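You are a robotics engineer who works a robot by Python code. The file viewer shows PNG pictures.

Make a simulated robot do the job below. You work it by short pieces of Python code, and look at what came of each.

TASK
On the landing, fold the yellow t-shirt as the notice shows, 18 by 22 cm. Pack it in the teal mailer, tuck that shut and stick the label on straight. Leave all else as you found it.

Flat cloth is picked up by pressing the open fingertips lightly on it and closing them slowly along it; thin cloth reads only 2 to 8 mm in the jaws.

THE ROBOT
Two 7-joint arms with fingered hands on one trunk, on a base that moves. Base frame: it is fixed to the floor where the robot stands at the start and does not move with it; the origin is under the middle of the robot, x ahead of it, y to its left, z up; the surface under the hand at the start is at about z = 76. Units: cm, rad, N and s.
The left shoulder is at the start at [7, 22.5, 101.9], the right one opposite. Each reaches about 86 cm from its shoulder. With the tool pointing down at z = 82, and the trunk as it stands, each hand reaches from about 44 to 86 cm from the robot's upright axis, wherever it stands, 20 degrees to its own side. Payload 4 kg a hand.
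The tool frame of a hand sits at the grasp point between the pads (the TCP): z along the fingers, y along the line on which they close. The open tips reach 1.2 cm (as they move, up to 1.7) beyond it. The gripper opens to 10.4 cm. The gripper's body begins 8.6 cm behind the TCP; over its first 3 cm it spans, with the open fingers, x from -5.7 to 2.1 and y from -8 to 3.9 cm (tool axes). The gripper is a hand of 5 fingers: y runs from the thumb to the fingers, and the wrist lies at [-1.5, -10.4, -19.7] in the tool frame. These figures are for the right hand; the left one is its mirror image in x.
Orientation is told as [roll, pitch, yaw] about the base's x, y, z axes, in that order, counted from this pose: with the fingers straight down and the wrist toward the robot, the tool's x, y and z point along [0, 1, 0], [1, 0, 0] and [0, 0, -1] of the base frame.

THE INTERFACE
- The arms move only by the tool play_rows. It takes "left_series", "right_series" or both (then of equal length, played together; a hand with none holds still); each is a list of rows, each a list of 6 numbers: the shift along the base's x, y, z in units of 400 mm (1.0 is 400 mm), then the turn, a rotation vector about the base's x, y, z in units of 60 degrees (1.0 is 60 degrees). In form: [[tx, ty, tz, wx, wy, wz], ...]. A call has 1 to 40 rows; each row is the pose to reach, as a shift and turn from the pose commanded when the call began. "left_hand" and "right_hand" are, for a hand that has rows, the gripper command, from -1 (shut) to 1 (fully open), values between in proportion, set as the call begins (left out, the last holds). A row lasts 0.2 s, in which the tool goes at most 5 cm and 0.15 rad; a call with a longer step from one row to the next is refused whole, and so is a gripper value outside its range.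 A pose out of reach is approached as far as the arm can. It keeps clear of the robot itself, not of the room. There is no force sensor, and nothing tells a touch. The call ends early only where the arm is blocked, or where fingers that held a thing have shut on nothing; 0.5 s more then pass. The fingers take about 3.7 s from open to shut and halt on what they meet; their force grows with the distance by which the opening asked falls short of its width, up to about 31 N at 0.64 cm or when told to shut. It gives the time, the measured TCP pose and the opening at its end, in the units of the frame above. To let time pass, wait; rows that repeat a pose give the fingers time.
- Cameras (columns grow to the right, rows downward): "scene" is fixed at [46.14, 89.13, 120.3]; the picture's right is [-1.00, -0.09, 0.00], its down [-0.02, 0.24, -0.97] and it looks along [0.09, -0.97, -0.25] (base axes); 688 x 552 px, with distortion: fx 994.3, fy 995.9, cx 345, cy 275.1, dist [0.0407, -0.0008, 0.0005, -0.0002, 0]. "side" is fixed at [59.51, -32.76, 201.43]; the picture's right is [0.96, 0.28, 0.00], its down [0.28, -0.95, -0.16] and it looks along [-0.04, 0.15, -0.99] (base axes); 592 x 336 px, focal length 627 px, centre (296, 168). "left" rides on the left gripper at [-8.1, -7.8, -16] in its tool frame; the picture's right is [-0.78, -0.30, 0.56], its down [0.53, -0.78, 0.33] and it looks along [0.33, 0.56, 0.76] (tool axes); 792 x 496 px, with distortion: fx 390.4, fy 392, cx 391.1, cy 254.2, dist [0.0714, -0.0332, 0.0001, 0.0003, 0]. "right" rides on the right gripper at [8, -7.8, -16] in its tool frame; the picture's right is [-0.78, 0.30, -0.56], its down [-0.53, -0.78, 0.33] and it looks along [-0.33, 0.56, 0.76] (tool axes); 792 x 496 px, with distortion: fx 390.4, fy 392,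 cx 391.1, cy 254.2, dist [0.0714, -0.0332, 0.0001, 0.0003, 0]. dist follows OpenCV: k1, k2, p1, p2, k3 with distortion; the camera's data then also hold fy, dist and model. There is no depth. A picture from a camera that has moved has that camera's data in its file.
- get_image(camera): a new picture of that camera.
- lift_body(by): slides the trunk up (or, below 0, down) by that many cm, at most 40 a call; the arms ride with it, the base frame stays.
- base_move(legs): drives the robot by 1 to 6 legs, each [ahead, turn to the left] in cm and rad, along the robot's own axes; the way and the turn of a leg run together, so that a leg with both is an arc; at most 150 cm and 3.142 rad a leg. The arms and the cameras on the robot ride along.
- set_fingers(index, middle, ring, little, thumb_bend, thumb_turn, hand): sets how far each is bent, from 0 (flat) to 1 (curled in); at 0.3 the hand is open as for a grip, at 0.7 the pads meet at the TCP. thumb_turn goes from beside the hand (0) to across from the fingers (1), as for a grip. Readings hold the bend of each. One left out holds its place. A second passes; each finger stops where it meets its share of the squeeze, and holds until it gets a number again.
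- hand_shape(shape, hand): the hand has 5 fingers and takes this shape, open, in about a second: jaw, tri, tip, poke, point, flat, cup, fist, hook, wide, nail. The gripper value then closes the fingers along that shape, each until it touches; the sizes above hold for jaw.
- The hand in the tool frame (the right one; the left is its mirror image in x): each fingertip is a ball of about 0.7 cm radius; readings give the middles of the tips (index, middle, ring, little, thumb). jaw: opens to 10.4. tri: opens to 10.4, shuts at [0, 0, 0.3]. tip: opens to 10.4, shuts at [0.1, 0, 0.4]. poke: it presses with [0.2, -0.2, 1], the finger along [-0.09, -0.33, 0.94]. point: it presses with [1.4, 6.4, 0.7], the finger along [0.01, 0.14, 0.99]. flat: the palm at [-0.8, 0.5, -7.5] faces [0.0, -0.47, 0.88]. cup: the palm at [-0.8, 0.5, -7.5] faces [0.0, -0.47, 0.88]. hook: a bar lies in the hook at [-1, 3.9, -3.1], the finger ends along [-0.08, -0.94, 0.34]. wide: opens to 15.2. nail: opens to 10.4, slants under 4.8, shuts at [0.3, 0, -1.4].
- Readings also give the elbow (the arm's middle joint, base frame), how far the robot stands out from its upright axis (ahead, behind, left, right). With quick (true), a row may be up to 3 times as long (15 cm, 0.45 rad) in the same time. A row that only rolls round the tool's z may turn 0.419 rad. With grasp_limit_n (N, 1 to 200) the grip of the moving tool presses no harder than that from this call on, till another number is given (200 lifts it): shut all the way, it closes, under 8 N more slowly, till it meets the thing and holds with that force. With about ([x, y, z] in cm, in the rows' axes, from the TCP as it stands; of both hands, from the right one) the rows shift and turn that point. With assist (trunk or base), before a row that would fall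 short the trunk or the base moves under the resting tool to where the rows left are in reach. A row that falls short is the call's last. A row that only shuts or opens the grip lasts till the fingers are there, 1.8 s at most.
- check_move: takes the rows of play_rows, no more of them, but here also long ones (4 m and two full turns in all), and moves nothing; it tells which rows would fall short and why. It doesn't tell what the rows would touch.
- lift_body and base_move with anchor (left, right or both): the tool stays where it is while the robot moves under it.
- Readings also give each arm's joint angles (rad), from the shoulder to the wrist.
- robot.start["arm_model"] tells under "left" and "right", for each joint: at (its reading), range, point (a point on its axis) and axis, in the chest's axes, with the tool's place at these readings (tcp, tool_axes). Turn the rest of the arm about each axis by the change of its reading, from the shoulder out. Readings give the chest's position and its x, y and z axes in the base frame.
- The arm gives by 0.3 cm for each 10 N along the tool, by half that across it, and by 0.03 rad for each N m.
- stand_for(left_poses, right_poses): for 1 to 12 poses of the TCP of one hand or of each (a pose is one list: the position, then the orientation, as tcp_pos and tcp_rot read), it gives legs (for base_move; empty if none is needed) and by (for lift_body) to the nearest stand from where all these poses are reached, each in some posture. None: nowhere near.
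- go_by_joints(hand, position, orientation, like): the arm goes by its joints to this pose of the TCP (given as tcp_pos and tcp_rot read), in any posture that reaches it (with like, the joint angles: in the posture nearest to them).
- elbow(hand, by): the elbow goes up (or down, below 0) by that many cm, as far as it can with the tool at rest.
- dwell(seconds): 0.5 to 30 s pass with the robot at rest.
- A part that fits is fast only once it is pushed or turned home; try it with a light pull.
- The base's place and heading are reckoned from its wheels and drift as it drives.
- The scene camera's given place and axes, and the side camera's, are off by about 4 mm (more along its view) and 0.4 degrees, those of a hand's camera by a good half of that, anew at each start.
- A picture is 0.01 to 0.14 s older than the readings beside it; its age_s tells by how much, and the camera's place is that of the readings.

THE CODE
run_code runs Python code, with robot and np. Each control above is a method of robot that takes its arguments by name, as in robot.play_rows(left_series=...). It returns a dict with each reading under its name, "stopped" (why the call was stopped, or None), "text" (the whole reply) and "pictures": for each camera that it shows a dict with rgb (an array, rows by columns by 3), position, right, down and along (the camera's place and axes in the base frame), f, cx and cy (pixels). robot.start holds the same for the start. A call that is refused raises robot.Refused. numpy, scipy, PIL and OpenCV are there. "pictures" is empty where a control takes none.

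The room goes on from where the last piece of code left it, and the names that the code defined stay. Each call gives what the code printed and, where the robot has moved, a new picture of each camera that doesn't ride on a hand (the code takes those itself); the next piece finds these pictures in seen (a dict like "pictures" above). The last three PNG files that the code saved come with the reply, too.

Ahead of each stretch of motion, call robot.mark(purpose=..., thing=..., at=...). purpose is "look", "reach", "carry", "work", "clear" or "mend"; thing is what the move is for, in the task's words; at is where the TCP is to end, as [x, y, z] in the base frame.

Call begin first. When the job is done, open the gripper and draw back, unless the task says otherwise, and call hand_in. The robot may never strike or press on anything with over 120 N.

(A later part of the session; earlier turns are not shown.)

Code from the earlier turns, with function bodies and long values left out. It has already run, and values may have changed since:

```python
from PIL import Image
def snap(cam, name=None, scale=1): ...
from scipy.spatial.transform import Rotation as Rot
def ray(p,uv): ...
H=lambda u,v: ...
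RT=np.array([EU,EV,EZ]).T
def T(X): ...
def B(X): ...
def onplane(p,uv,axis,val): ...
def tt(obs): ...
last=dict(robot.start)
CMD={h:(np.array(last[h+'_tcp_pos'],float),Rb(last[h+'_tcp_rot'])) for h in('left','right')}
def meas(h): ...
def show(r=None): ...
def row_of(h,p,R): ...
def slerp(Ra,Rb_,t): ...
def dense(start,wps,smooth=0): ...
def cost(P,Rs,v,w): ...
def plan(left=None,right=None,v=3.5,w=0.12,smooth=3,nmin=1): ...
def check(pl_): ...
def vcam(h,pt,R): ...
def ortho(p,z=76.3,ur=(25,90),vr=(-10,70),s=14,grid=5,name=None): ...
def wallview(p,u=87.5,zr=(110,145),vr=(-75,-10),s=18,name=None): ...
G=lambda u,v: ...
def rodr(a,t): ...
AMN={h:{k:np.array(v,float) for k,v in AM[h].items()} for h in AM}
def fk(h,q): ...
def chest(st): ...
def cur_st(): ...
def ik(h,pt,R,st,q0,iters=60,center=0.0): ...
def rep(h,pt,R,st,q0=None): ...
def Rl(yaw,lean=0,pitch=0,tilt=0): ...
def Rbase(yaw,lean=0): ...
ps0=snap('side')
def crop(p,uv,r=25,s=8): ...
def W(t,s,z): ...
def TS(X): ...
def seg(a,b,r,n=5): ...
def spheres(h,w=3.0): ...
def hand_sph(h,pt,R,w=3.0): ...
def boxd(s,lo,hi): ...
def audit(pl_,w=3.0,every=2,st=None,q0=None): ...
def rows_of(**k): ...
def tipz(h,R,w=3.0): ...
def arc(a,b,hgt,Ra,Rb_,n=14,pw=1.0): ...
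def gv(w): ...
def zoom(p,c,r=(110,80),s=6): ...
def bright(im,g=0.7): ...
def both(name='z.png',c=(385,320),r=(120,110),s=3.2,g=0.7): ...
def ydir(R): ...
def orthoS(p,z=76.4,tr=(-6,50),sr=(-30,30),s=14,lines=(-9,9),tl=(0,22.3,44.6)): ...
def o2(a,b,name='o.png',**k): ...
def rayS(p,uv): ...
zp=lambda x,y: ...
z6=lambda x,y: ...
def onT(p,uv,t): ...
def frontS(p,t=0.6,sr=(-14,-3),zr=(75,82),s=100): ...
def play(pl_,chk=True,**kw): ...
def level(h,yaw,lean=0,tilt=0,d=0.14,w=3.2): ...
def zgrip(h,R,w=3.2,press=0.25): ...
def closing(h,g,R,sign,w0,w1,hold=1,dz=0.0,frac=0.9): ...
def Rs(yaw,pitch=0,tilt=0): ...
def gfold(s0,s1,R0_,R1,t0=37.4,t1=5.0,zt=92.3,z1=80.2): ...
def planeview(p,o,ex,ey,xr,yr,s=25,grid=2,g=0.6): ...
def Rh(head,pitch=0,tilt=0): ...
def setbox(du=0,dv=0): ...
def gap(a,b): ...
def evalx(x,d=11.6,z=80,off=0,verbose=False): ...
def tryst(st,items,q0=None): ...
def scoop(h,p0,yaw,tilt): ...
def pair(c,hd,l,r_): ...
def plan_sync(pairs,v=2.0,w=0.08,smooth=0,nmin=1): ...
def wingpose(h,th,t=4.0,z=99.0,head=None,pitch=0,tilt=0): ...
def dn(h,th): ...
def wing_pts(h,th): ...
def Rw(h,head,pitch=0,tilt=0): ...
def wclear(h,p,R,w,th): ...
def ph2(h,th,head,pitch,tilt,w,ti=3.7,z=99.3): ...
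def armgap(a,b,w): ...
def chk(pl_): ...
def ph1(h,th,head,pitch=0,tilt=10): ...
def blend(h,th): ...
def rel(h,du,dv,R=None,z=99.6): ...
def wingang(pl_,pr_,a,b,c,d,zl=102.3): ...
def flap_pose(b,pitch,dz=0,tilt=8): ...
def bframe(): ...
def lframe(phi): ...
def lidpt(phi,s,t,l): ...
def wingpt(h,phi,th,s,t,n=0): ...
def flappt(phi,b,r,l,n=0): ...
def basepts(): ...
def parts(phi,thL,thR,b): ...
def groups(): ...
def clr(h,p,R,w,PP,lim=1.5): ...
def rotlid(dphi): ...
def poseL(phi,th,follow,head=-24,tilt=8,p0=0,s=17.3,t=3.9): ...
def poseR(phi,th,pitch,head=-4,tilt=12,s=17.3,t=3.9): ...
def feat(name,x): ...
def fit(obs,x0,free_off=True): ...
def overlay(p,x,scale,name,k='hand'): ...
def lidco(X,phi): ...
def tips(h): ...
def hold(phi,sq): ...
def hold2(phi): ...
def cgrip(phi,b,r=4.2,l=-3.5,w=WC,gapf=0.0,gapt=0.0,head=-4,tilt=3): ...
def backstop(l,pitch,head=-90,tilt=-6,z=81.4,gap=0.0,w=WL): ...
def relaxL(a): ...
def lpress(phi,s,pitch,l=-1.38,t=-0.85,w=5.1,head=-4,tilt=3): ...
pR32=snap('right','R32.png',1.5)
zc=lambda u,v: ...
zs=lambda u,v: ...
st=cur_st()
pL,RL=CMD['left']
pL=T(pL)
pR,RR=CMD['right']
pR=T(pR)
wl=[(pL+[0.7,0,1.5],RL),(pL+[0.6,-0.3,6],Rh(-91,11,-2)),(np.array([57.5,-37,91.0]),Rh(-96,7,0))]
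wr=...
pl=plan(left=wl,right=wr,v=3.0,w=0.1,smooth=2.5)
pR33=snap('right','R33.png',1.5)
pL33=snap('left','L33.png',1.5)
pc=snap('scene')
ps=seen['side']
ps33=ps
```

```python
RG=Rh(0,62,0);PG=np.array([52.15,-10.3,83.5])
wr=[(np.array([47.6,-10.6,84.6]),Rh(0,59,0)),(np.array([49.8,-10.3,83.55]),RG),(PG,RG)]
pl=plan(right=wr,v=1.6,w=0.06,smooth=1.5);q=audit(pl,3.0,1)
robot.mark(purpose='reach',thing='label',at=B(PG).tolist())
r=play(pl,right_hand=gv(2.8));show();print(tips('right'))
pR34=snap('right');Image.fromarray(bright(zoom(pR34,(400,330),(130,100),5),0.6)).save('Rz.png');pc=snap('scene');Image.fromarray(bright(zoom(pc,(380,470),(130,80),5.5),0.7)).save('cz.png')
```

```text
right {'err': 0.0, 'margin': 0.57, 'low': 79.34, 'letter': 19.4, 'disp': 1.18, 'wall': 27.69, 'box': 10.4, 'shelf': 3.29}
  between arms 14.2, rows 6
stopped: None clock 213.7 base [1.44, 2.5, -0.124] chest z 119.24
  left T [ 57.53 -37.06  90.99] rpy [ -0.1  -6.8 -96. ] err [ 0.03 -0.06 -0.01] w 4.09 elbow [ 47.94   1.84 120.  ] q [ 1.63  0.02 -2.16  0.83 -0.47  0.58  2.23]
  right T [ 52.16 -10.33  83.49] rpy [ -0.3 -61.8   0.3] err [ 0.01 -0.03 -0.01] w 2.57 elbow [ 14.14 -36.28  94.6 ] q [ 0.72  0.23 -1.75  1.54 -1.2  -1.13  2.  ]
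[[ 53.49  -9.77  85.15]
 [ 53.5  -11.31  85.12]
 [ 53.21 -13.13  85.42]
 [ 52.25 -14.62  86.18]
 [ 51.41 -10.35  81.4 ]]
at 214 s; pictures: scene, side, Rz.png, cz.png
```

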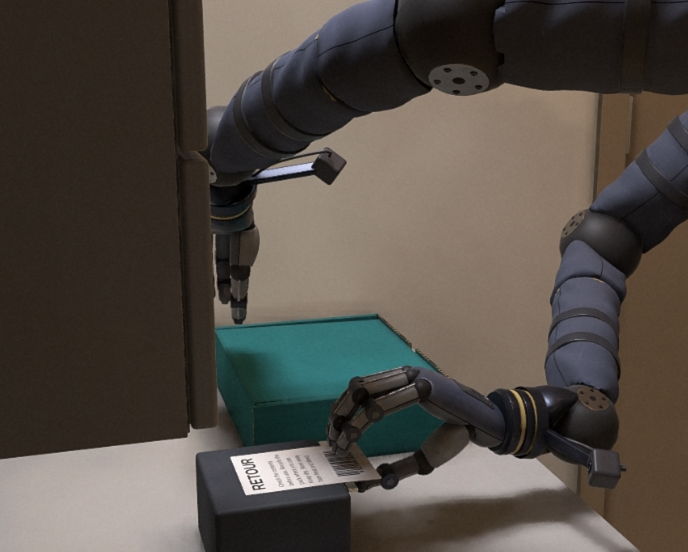

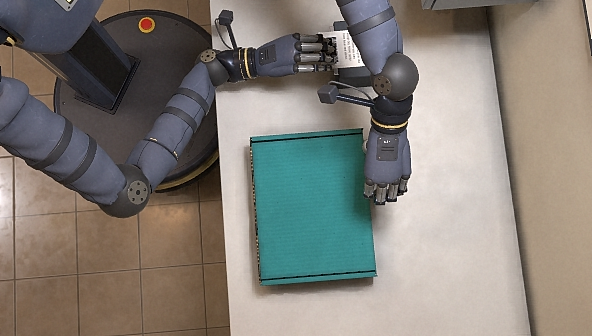

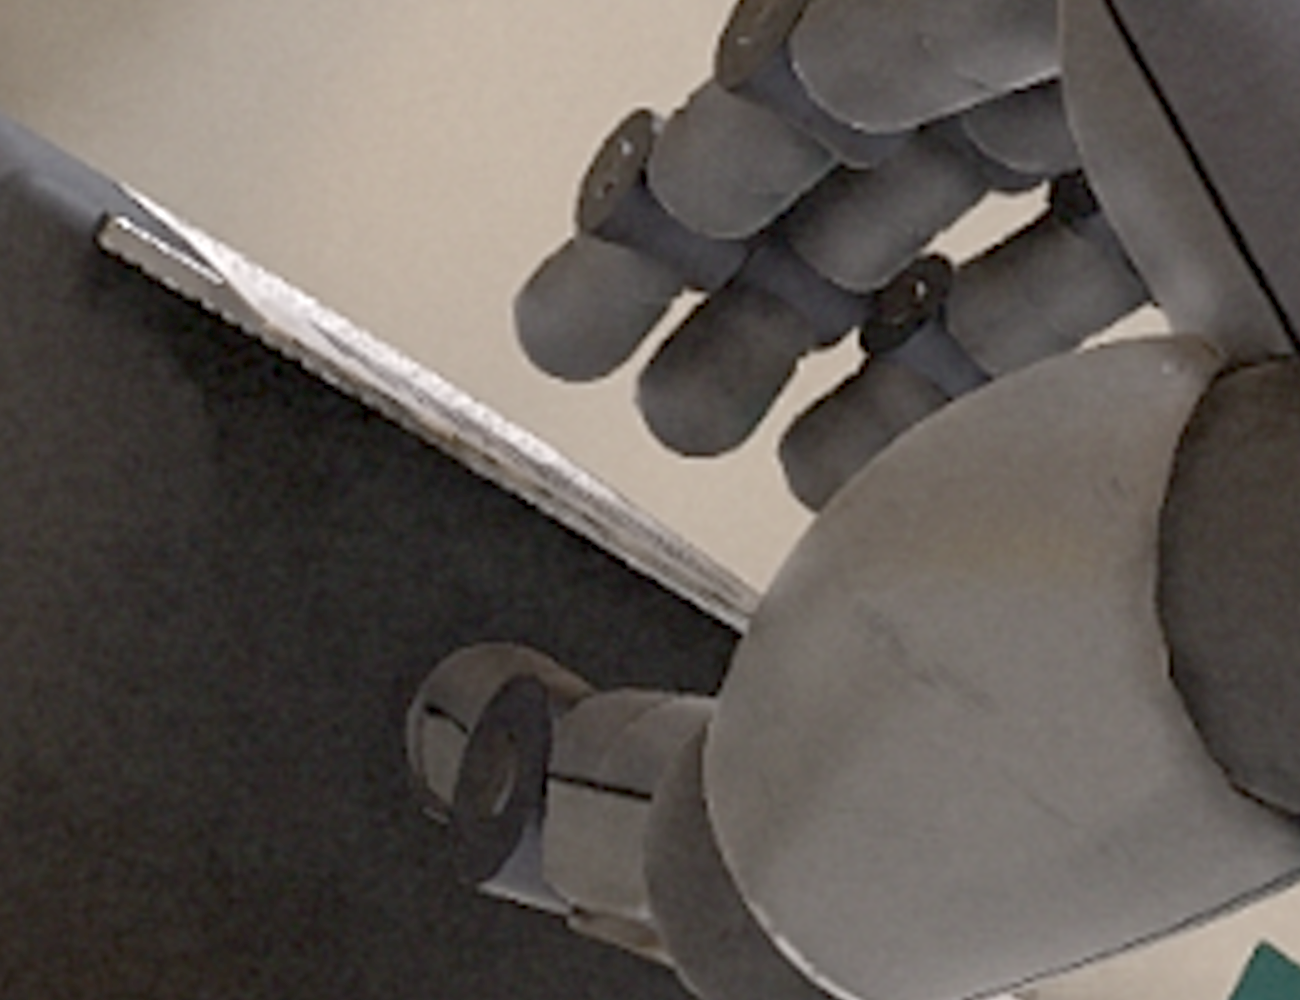

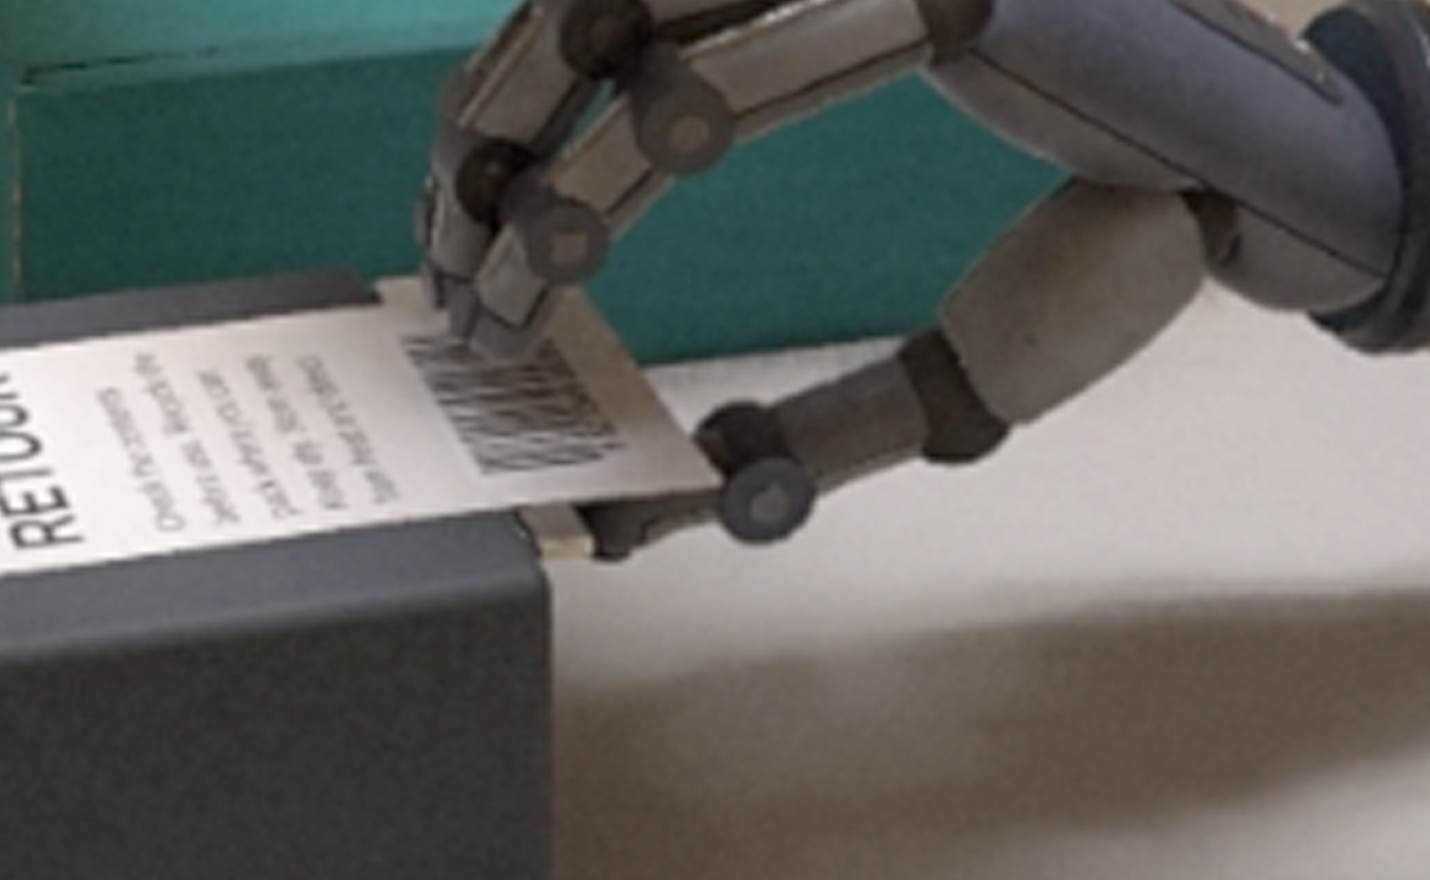

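```python
print(tt([(pR33,(300-85+238/8,310-70+495/8)),(pR34,(322.4,297))]))
PG2=PG+[0.2,0,0.0]
pl={'right':[(B(PG+[0.1,0,0]),RG)]+[(B(PG2),RG)]*5}
robot.mark(purpose='reach',thing='label',at=B(PG2).tolist())
r=play(pl,chk=False,right_hand=-1,grasp_limit_n=10);show();print(tips('right'))
pR35=snap('right');Image.fromarray(bright(zoom(pR35,(400,330),(130,100),5),0.6)).save('Rz.png');pc=snap('scene');Image.fromarray(bright(zoom(pc,(330,470),(130,80),5.5),0.7)).save('cz.png')
```

```text
(array([51.09, -6.48, 83.33]), array([0.02, 0.02]))
stopped: None clock 216.1 base [1.43, 2.5, -0.124] chest z 119.24
  left T [ 57.48 -37.04  91.02] rpy [  0.   -6.8 -96. ] err [-0.02 -0.04  0.02] w 4.09 elbow [ 47.94   1.84 120.  ] q [ 1.63  0.02 -2.16  0.83 -0.47  0.58  2.23]
  right T [ 52.26 -10.22  83.75] rpy [ -0.6 -62.2   0.6] err [-0.09  0.08  0.25] w 0.0 elbow [ 14.27 -36.22  94.6 ] q [ 0.72  0.22 -1.75  1.54 -1.2  -1.13  2.  ]
[[ 53.08  -9.57  84.25]
 [ 52.93 -11.41  84.31]
 [ 52.51 -13.04  84.3 ]
 [ 51.33 -14.52  84.61]
 [ 52.31 -10.28  83.14]]
at 216 s; pictures: scene, side, Rz.png, cz.png
```

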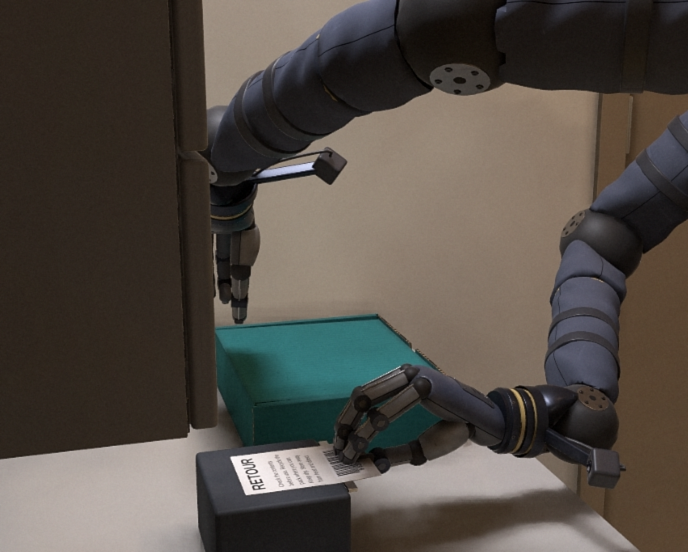

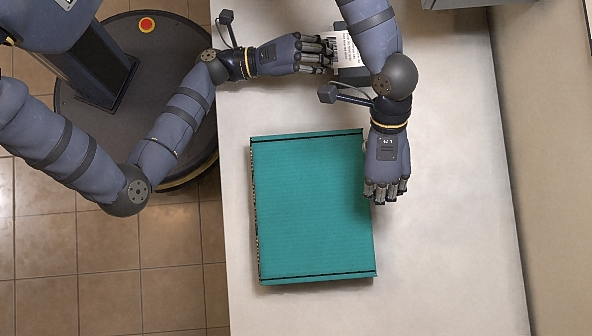

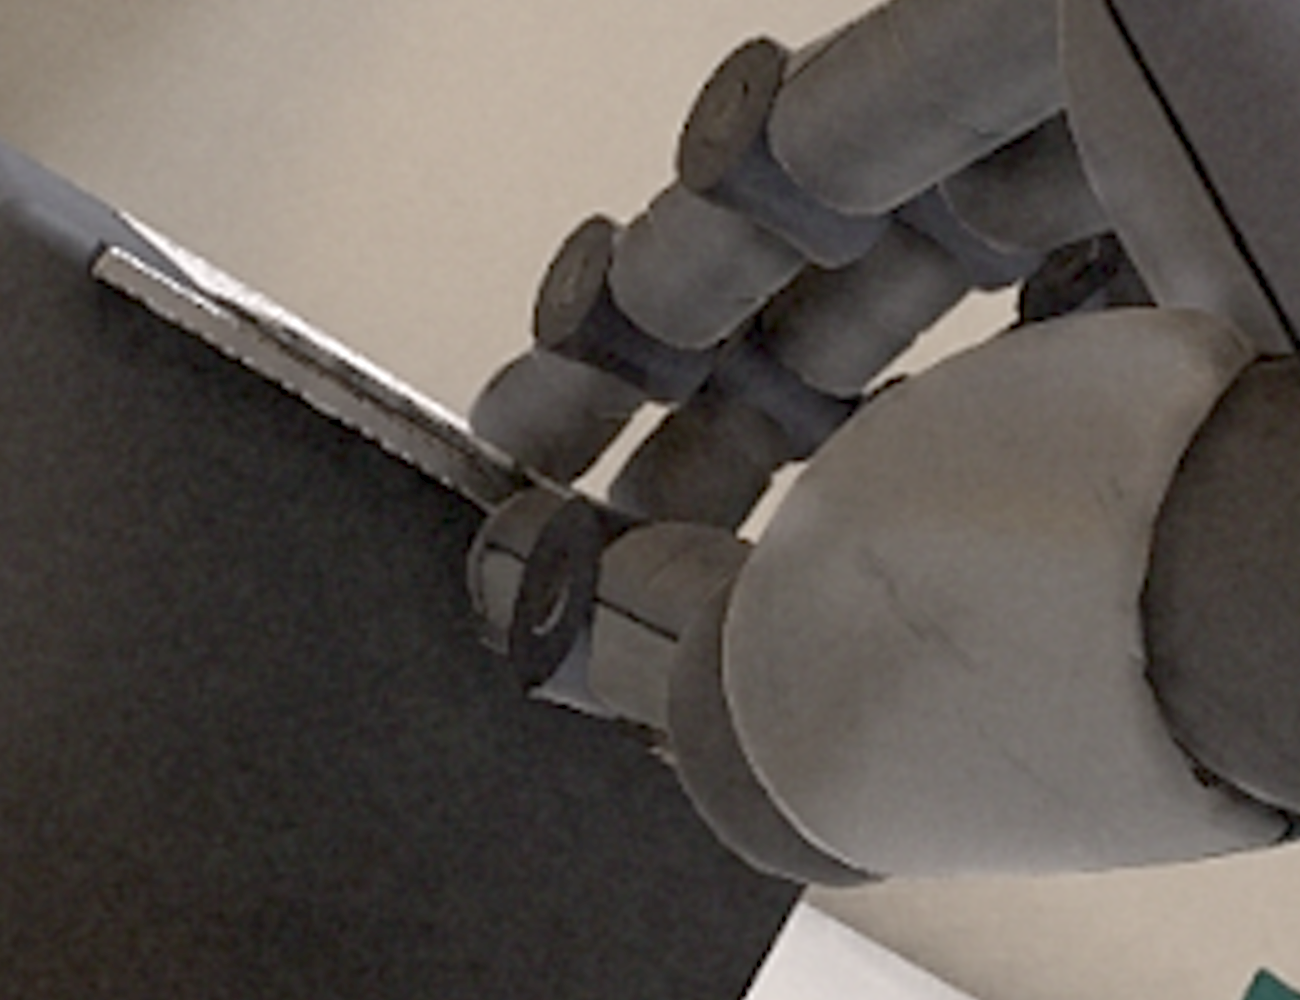

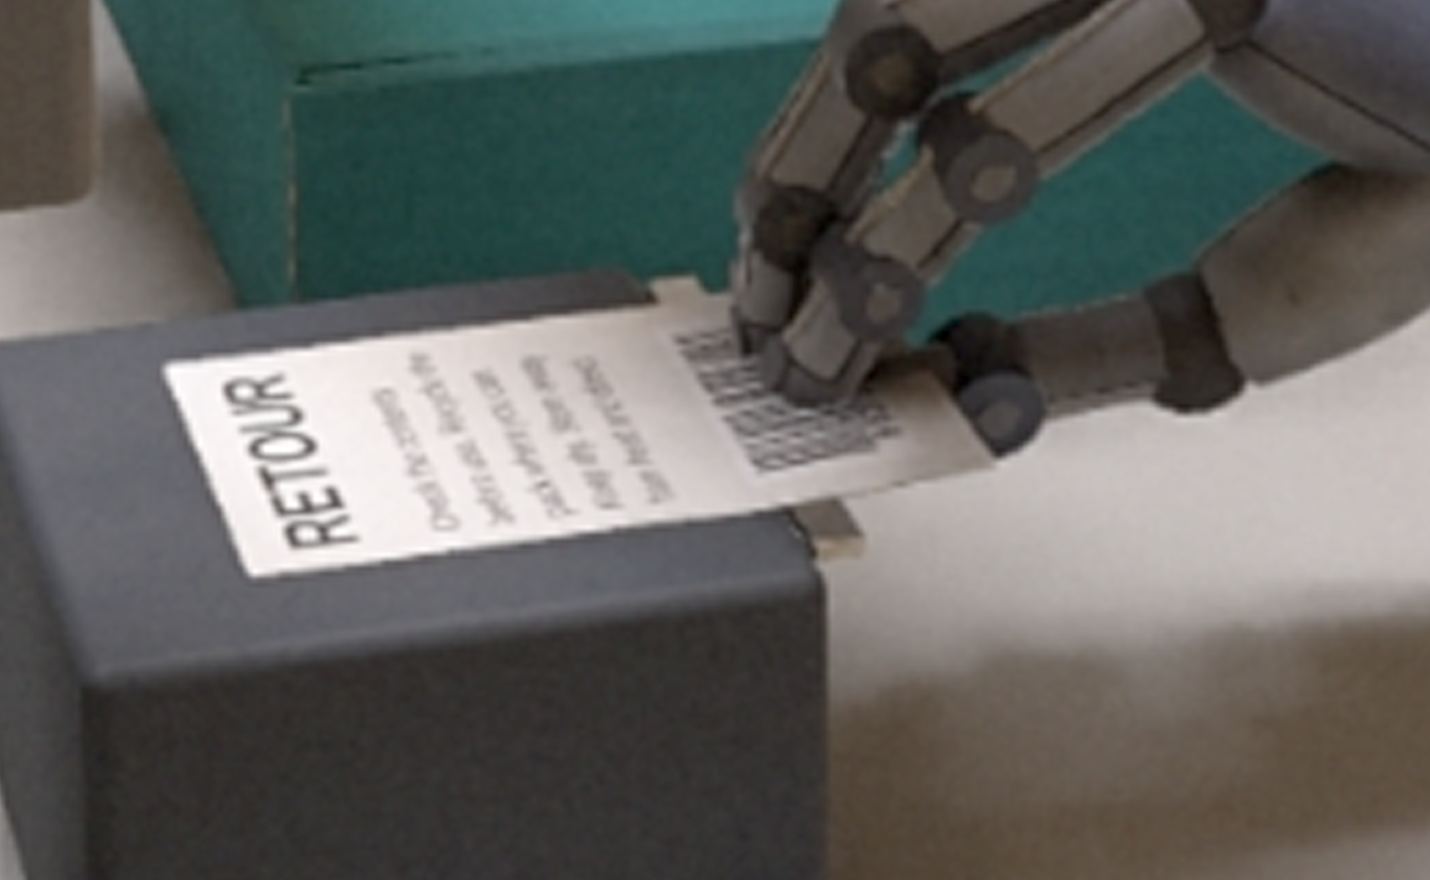

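```python
wr=[(PG2+[0.02,0,0.8],RG),(PG2+[0.13,0,1.7],RG),(PG2+[0.33,0,2.7],RG)]
pl=plan(right=wr,v=0.55,w=0.06,smooth=0.5)
robot.mark(purpose='carry',thing='label: peel it off the dispenser',at=B(wr[-1][0]).tolist())
r=play(pl);show();print(tips('right'))
pR36=snap('right');Image.fromarray(bright(zoom(pR36,(380,320),(140,110),5),0.6)).save('Rz.png');pc=snap('scene');Image.fromarray(bright(zoom(pc,(320,465),(130,85),5.5),0.7)).save('cz.png')
```

```text
stopped: None clock 217.6 base [1.44, 2.5, -0.124] chest z 119.24
  left T [ 57.56 -37.05  91.  ] rpy [ -0.1  -6.8 -96. ] err [ 0.06 -0.05  0.  ] w 4.09 elbow [ 47.94   1.84 120.  ] q [ 1.63  0.02 -2.16  0.83 -0.47  0.58  2.23]
  right T [ 52.68 -10.29  86.17] rpy [ -0.3 -61.7   0.3] err [ 0.    0.01 -0.03] w 0.0 elbow [ 14.43 -36.92  95.2 ] q [ 0.74  0.24 -1.71  1.61 -1.14 -1.11  1.92]
[[ 53.37  -9.65  86.66]
 [ 53.47 -11.39  86.54]
 [ 52.76 -12.94  86.48]
 [ 51.76 -14.6   87.03]
 [ 52.63 -10.33  85.73]]
at 218 s; pictures: scene, side, Rz.png, cz.png
```

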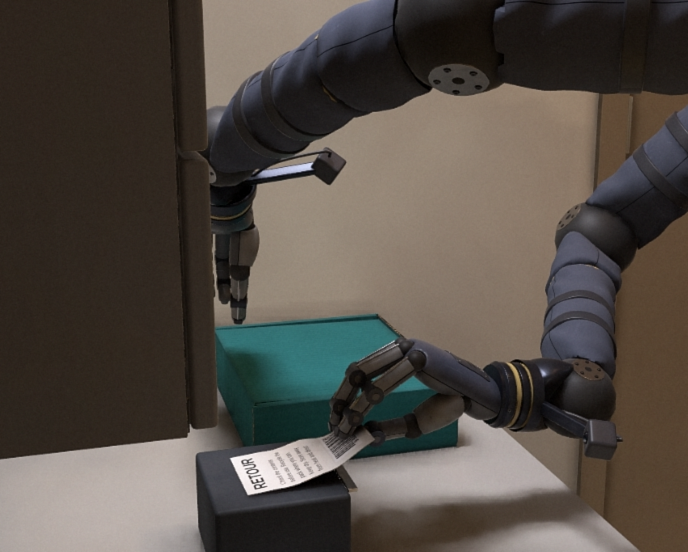

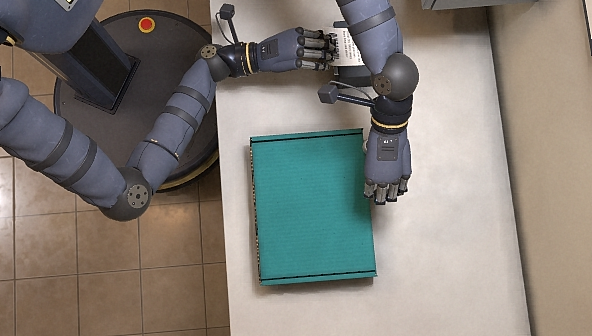

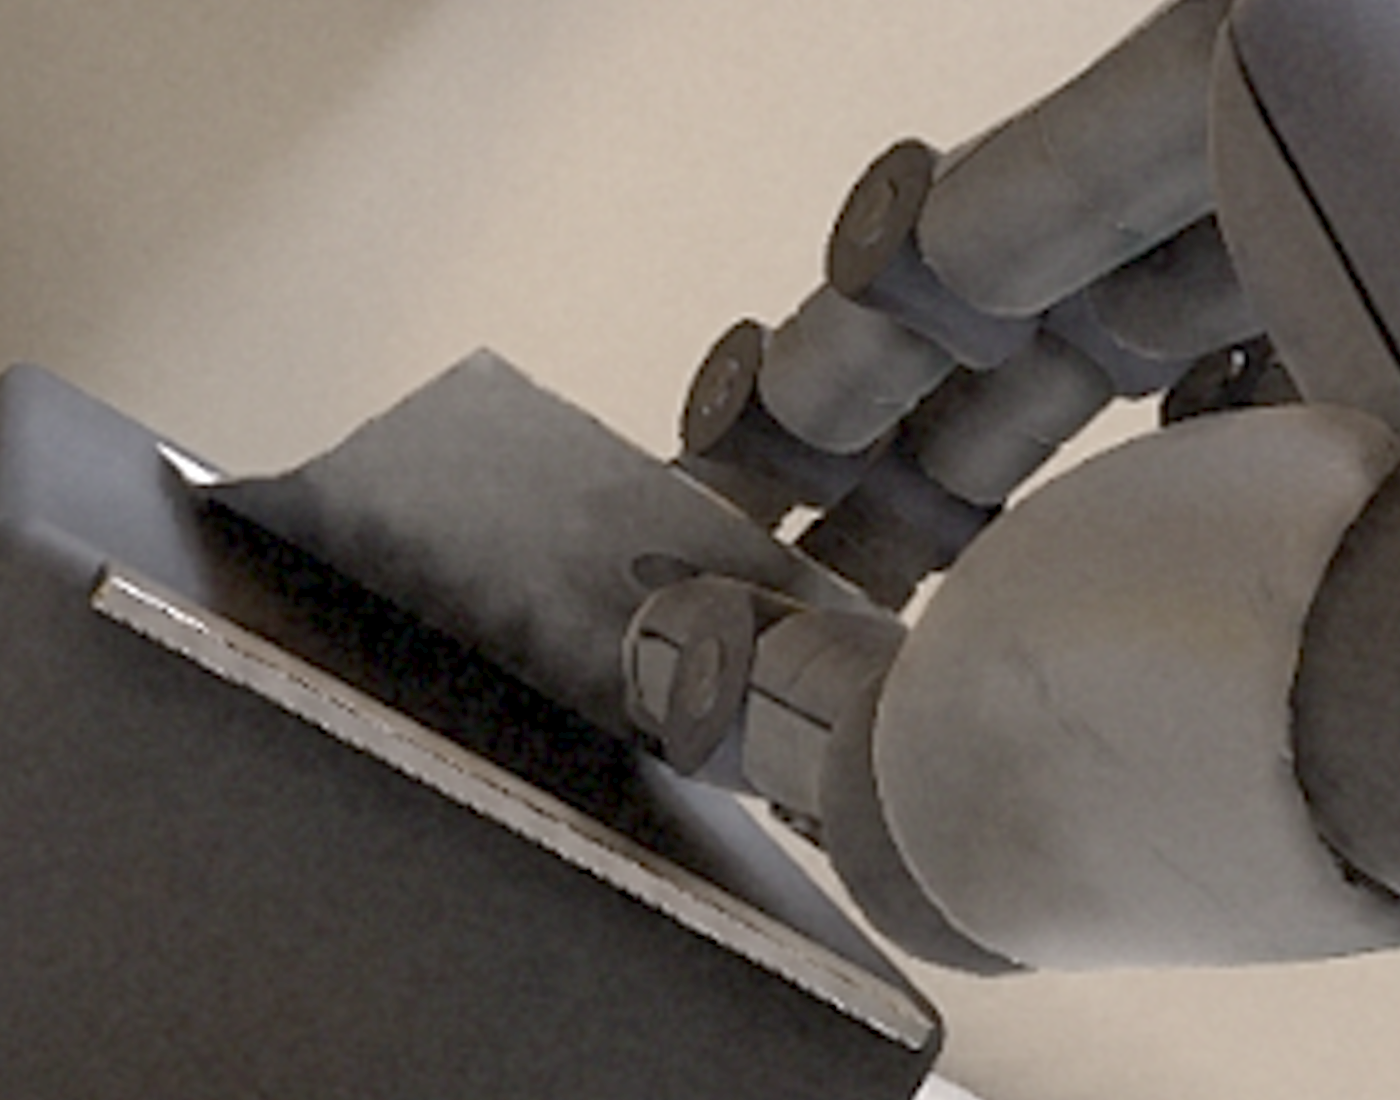

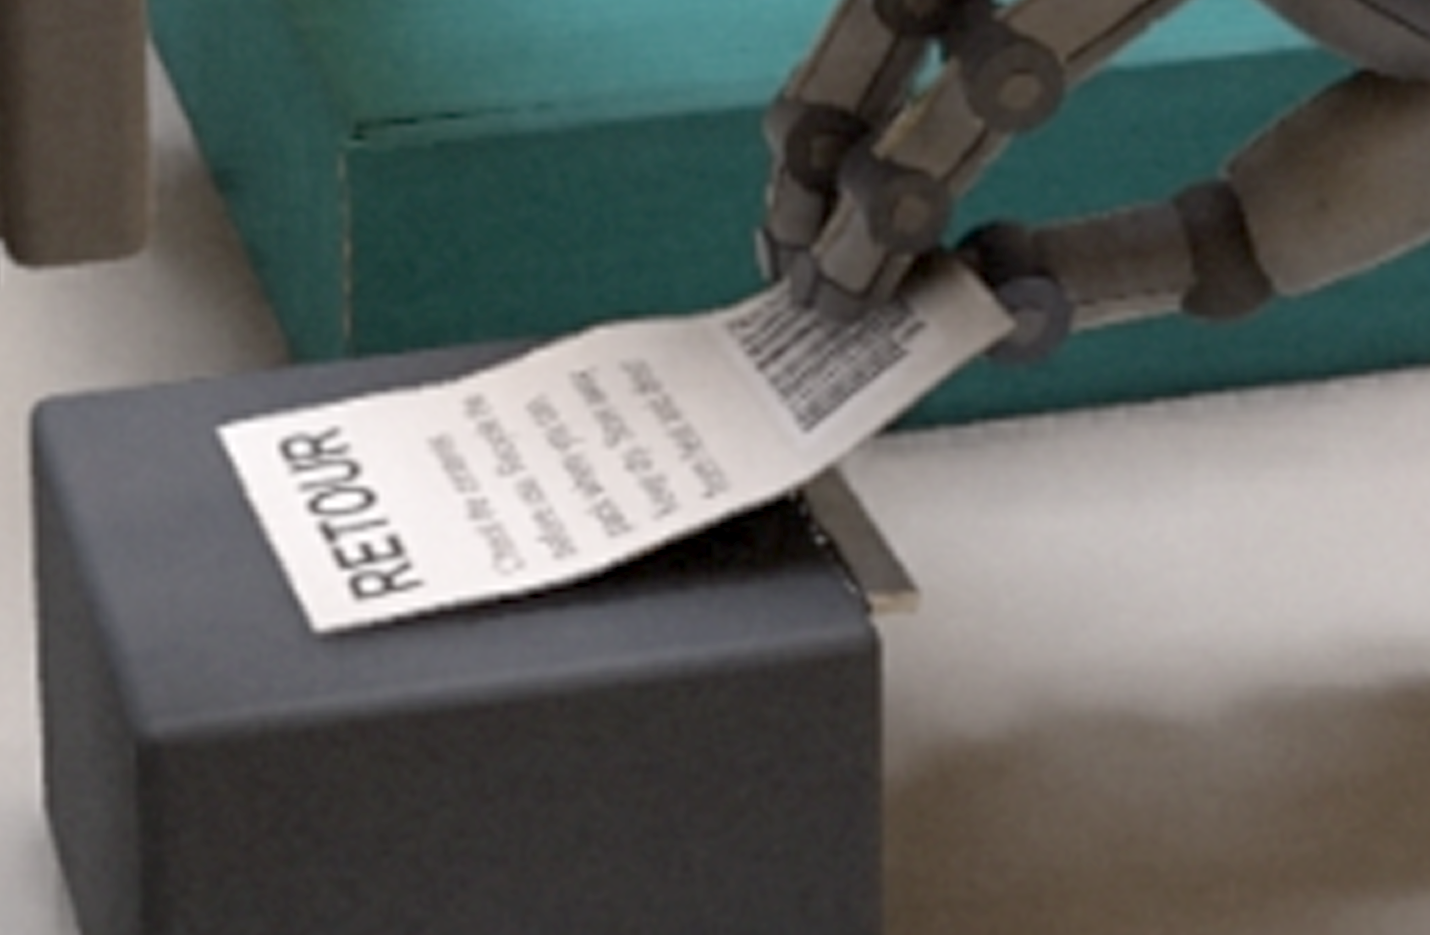

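```python
wr=[(np.array([53.1,-10.3,87.6]),RG),(np.array([53.8,-10.3,89.2]),RG),(np.array([54.4,-10.3,90.8]),RG),(np.array([54.3,-10.3,92.2]),RG)]
pl=plan(right=wr,v=0.9,w=0.06,smooth=0.8);audit(pl,0.0,1)
robot.mark(purpose='carry',thing='label: peel it off the dispenser',at=B(wr[-1][0]).tolist())
r=play(pl);show();print(tips('right'))
pR37=snap('right','R37.png',1.5);pc=snap('scene');Image.fromarray(bright(zoom(pc,(320,440),(130,105),5),0.7)).save('cz.png')
```

```text
right {'err': 0.0, 'margin': 0.63, 'low': 82.9, 'letter': 14.42, 'disp': 2.23, 'wall': 31.46, 'box': 9.92, 'shelf': 6.85}
  between arms 9.4, rows 7
stopped: None clock 219.4 base [1.44, 2.5, -0.124] chest z 119.18
  left T [ 57.55 -37.06  90.99] rpy [ -0.1  -6.8 -96. ] err [ 0.05 -0.06 -0.01] w 4.09 elbow [ 47.94   1.84 120.  ] q [ 1.63  0.02 -2.16  0.83 -0.47  0.58  2.23]
  right T [ 54.33 -10.26  92.17] rpy [ -0.3 -61.7   0.3] err [ 0.03  0.04 -0.03] w 0.0 elbow [ 16.21 -38.14  97.3 ] q [ 0.84  0.24 -1.66  1.74 -0.98 -1.11  1.78]
[[ 55.03  -9.62  92.66]
 [ 55.12 -11.36  92.54]
 [ 54.41 -12.91  92.48]
 [ 53.41 -14.57  93.03]
 [ 54.28 -10.3   91.73]]
at 219 s; pictures: scene, side, R37.png, cz.png
```

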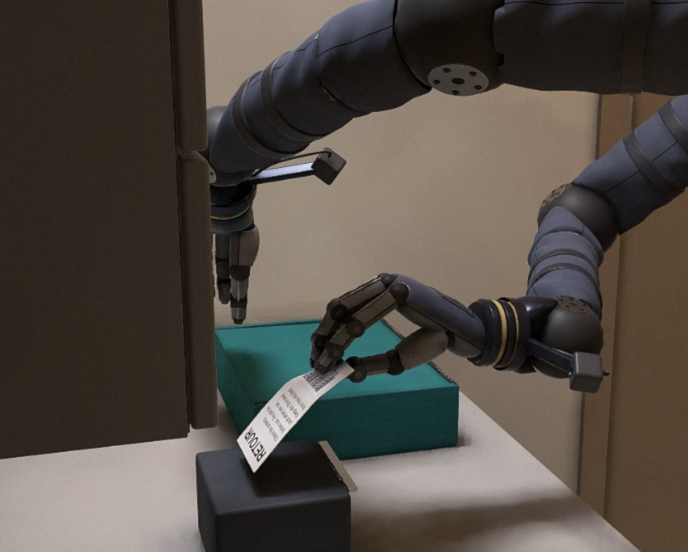

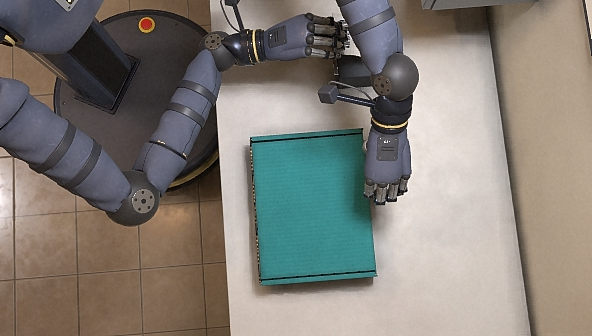

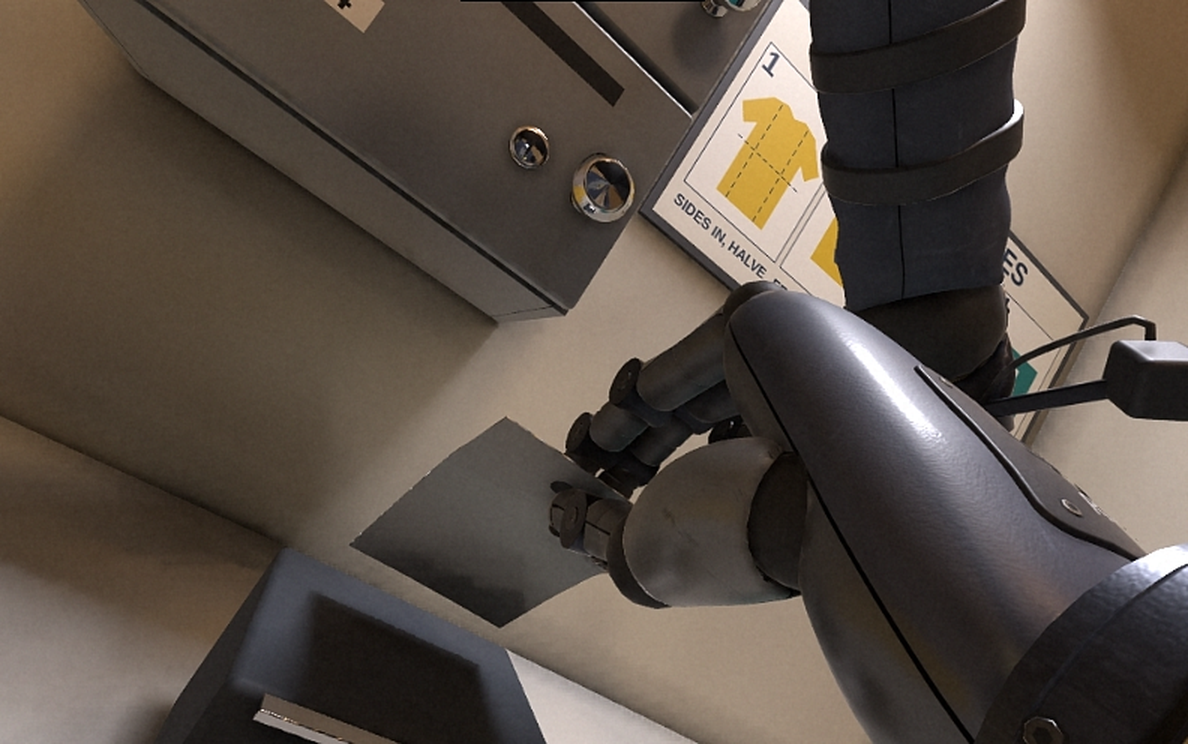

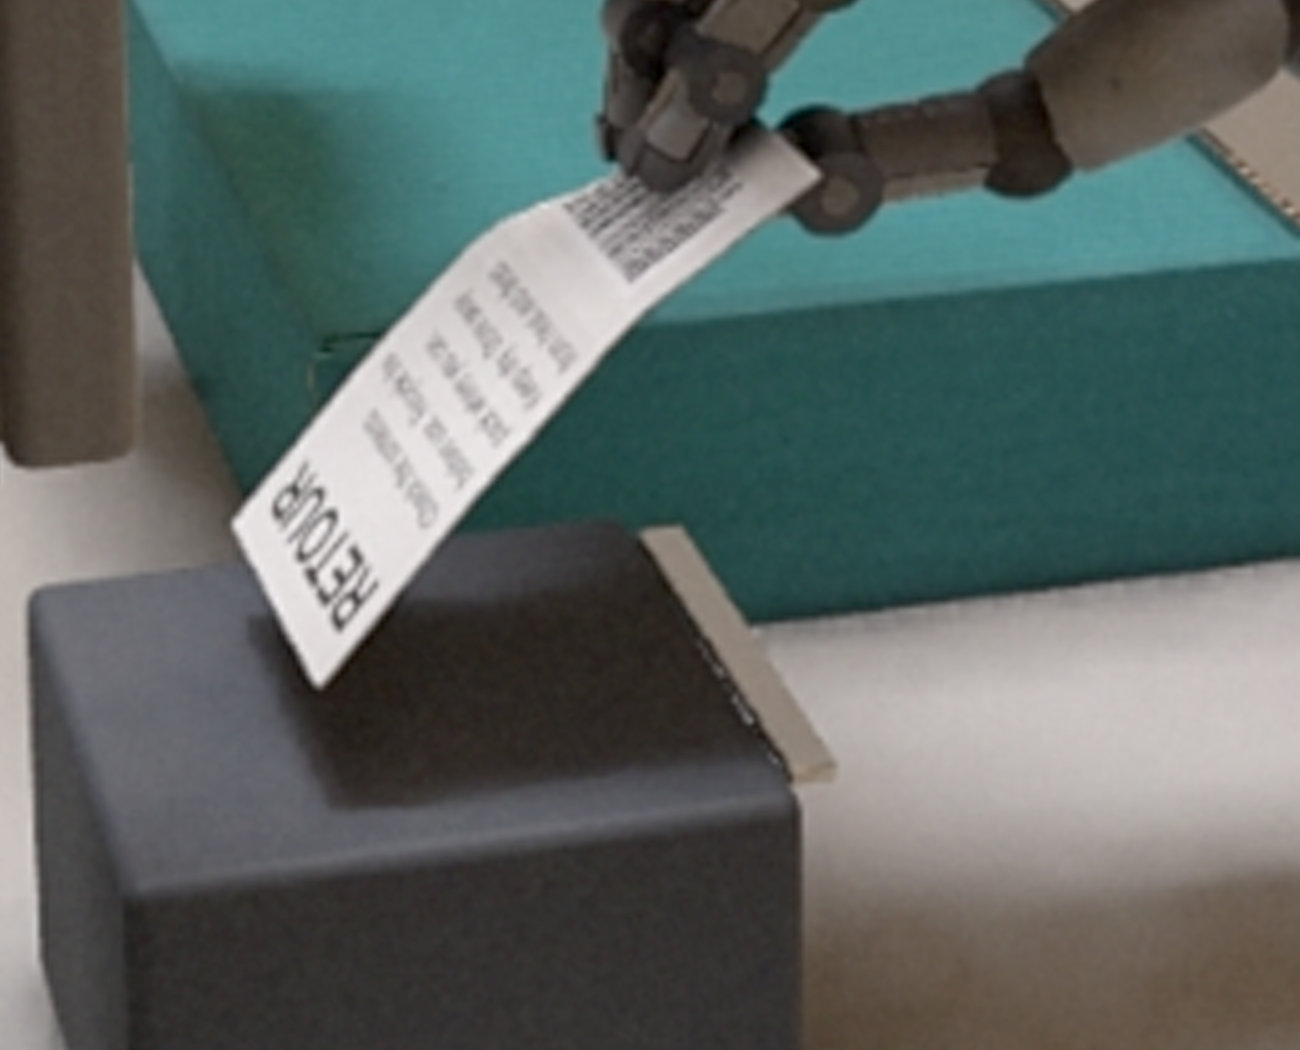

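```python
zc=lambda u,v:(320-130+u/5,440-105+v/5)
OFFC=np.array([0.5,0.3,0.2])
def tt2(obs):
    A=np.zeros((3,3));b=np.zeros(3);L=[]
    for p,uv,off in obs:
        o=T(p['position'])-off;d=T(np.squeeze(ray(p,[uv])));d/=np.linalg.norm(d);M=np.eye(3)-np.outer(d,d);A+=M;b+=M@o;L.append((M,o))
    X=np.linalg.solve(A,b);return X,np.round([np.linalg.norm(M@(X-o)) for M,o in L],2)
Z3=np.zeros(3)
fl=tt2([(pR37,H(349,545),Z3),(pc,zc(320,690),OFFC)]);fr=tt2([(pR37,H(501,629),Z3),(pc,zc(231,524),OFFC)]);nl=tt2([(pR37,H(505,417),Z3),(pc,zc(822,177),OFFC)])
print(fl,fr,nl);tcp=T(meas('right')[0]);print('far mid rel TCP',(fl[0]+fr[0])/2-tcp,'edge',fl[0]-fr[0],'nearL rel',nl[0]-tcp)
zs=lambda u,v:(315-90+u/6,205-90+v/6)
Cn={n:onplane(ps33,[zs(*uv)],2,82.8) for n,uv in dict(FL=(149,131),BL=(824,76),FR=(210,1022),BR=(912,963)).items()}
print(Cn);ctr=np.mean(list(Cn.values()),0);eu=(Cn['BL']+Cn['BR']-Cn['FL']-Cn['FR'])/2;ev=(Cn['BL']-Cn['BR']+Cn['FL']-Cn['FR'])/2
print('side ctr',ctr,'yaw',np.degrees(np.arctan2(eu[1],eu[0])),np.degrees(np.arctan2(-ev[0],ev[1])))
print('left cam',onplane(pL33,[H(573,304),H(889,27)],2,82.8))
print('right cam',onplane(pR32,[H(1,376),H(843,726),H(843,305)],2,82.8))
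print('label on dispenser yaw (side)',onplane(ps0,[(295+272/12,5+323/12),(295+966/12,5+268/12),(295+310/12,5+772/12),(295+1016/12,5+712/12)],2,83.4))
```

```text
(array([61.7 , -6.1 , 85.41]), array([0.1, 0.1])) (array([ 61.83, -13.79,  85.02]), array([0.08, 0.08])) (array([53.24, -6.48, 93.  ]), array([0.01, 0.01]))
far mid rel TCP [ 7.43  0.31 -6.95] edge [-0.12  7.69  0.39] nearL rel [-1.09  3.78  0.83]
{'FL': array([ 36.99, -25.96,  82.8 ]), 'BL': array([ 58.84, -25.93,  82.8 ]), 'FR': array([ 36.91, -54.26,  82.8 ]), 'BR': array([ 58.78, -54.24,  82.8 ])}
side ctr [ 47.88 -40.1   82.8 ] yaw 0.05915373334481983 -0.14543417938317968
left cam [[ 58.1  -55.38  82.8 ]
 [ 35.93 -55.4   82.8 ]]
right cam [[ 35.88 -26.47  82.8 ]
 [ 35.86 -55.26  82.8 ]
 [ 58.31 -55.26  82.8 ]]
label on dispenser yaw (side) [[ 51.87  -6.06  83.4 ]
 [ 63.36  -6.05  83.4 ]
 [ 51.82 -13.77  83.4 ]
 [ 63.4  -13.7   83.4 ]]
at 219 s; pictures: none, as the robot has not moved
```

```python
for n,uv,v in[('joint bottom',(835,236),-9.4),('mid joint bottom',(1030,197),-10.3),('base bottom',(1110,160),-10.3)]:
    print(n,onplane(pc,[zc(*uv)],1,v+0.3)-OFFC-tcp)
def Rtab(axis,deg): return RT@Rot.from_euler(axis,deg,degrees=True).as_matrix()@RT.T
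RP=Rtab('z',-0.6)@Rtab('x',-2.9)@RG
PH=np.array([45.35,-40.72,91.5])
wr=[(np.array([51.5,-14,92.9]),RG),(np.array([46.8,-24,92.8]),slerp(RG,RP,0.5)),(np.array([45.4,-36,92.2]),RP),(PH,RP)]
pl=plan(right=wr,v=2.4,w=0.06,smooth=4);audit(pl,0.0,1)
# ease the start and the end so the label does not swing
P_,Rs_=dense(CMD['right'],[(B(p),R) for p,R in wr],4);cs=cost(P_,Rs_,1,1e9);n=17
f=(1-np.cos(np.linspace(0,np.pi,n+1)[1:]))/2;f=0.75*f+0.25*np.linspace(0,1,n+1)[1:]
idx=[min(len(P_)-1,int(np.searchsorted(cs,x*cs[-1]))) for x in f];pl={'right':[(P_[i],Rs_[i]) for i in idx]}
print(np.round(np.linalg.norm(np.diff([p for p,_ in pl['right']],axis=0),axis=1),1))
robot.mark(purpose='carry',thing='label',at=B(PH).tolist())
r=play(pl);show()
pR38=snap('right','R38.png',1.5);pL38=snap('left','L38.png',1.5);pc=snap('scene');ps=snap('side');Image.fromarray(np.hstack([bright(zoom(pc,(320,330),(90,90),4),0.7),bright(zoom(ps,(315,205),(90,90),4),0.7)])).save('cz.png')
```

```text
joint bottom [-2.18  0.86 -1.34]
mid joint bottom [-5.94 -0.04 -1.33]
base bottom [-7.38 -0.04 -0.79]
  right {'err': 0.0, 'margin': 0.5, 'low': 87.42, 'letter': 15.52, 'disp': 7.66, 'wall': 18.67, 'box': 6.48, 'shelf': 12.34}
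  between arms 6.1, rows 14
[1.2 1.4 1.9 2.1 2.4 2.6 2.5 2.7 2.8 2.6 2.4 2.2 1.8 1.6 1.  0.6]
stopped: None clock 223.2 base [1.44, 2.5, -0.124] chest z 119.28
  left T [ 57.55 -37.07  90.97] rpy [ -0.1  -6.8 -96. ] err [ 0.05 -0.07 -0.03] w 4.09 elbow [ 47.94   1.84 120.  ] q [ 1.63  0.02 -2.16  0.83 -0.47  0.58  2.23]
  right T [ 45.35 -40.75  91.51] rpy [ -6.4 -61.7   4.9] err [-0.   -0.03  0.01] w 0.0 elbow [ -1.27 -52.43 107.9 ] q [ 0.94  1.02 -1.68  1.82 -1.43 -0.81  2.5 ]
at 223 s; pictures: scene, side, R38.png, L38.png, cz.png
```

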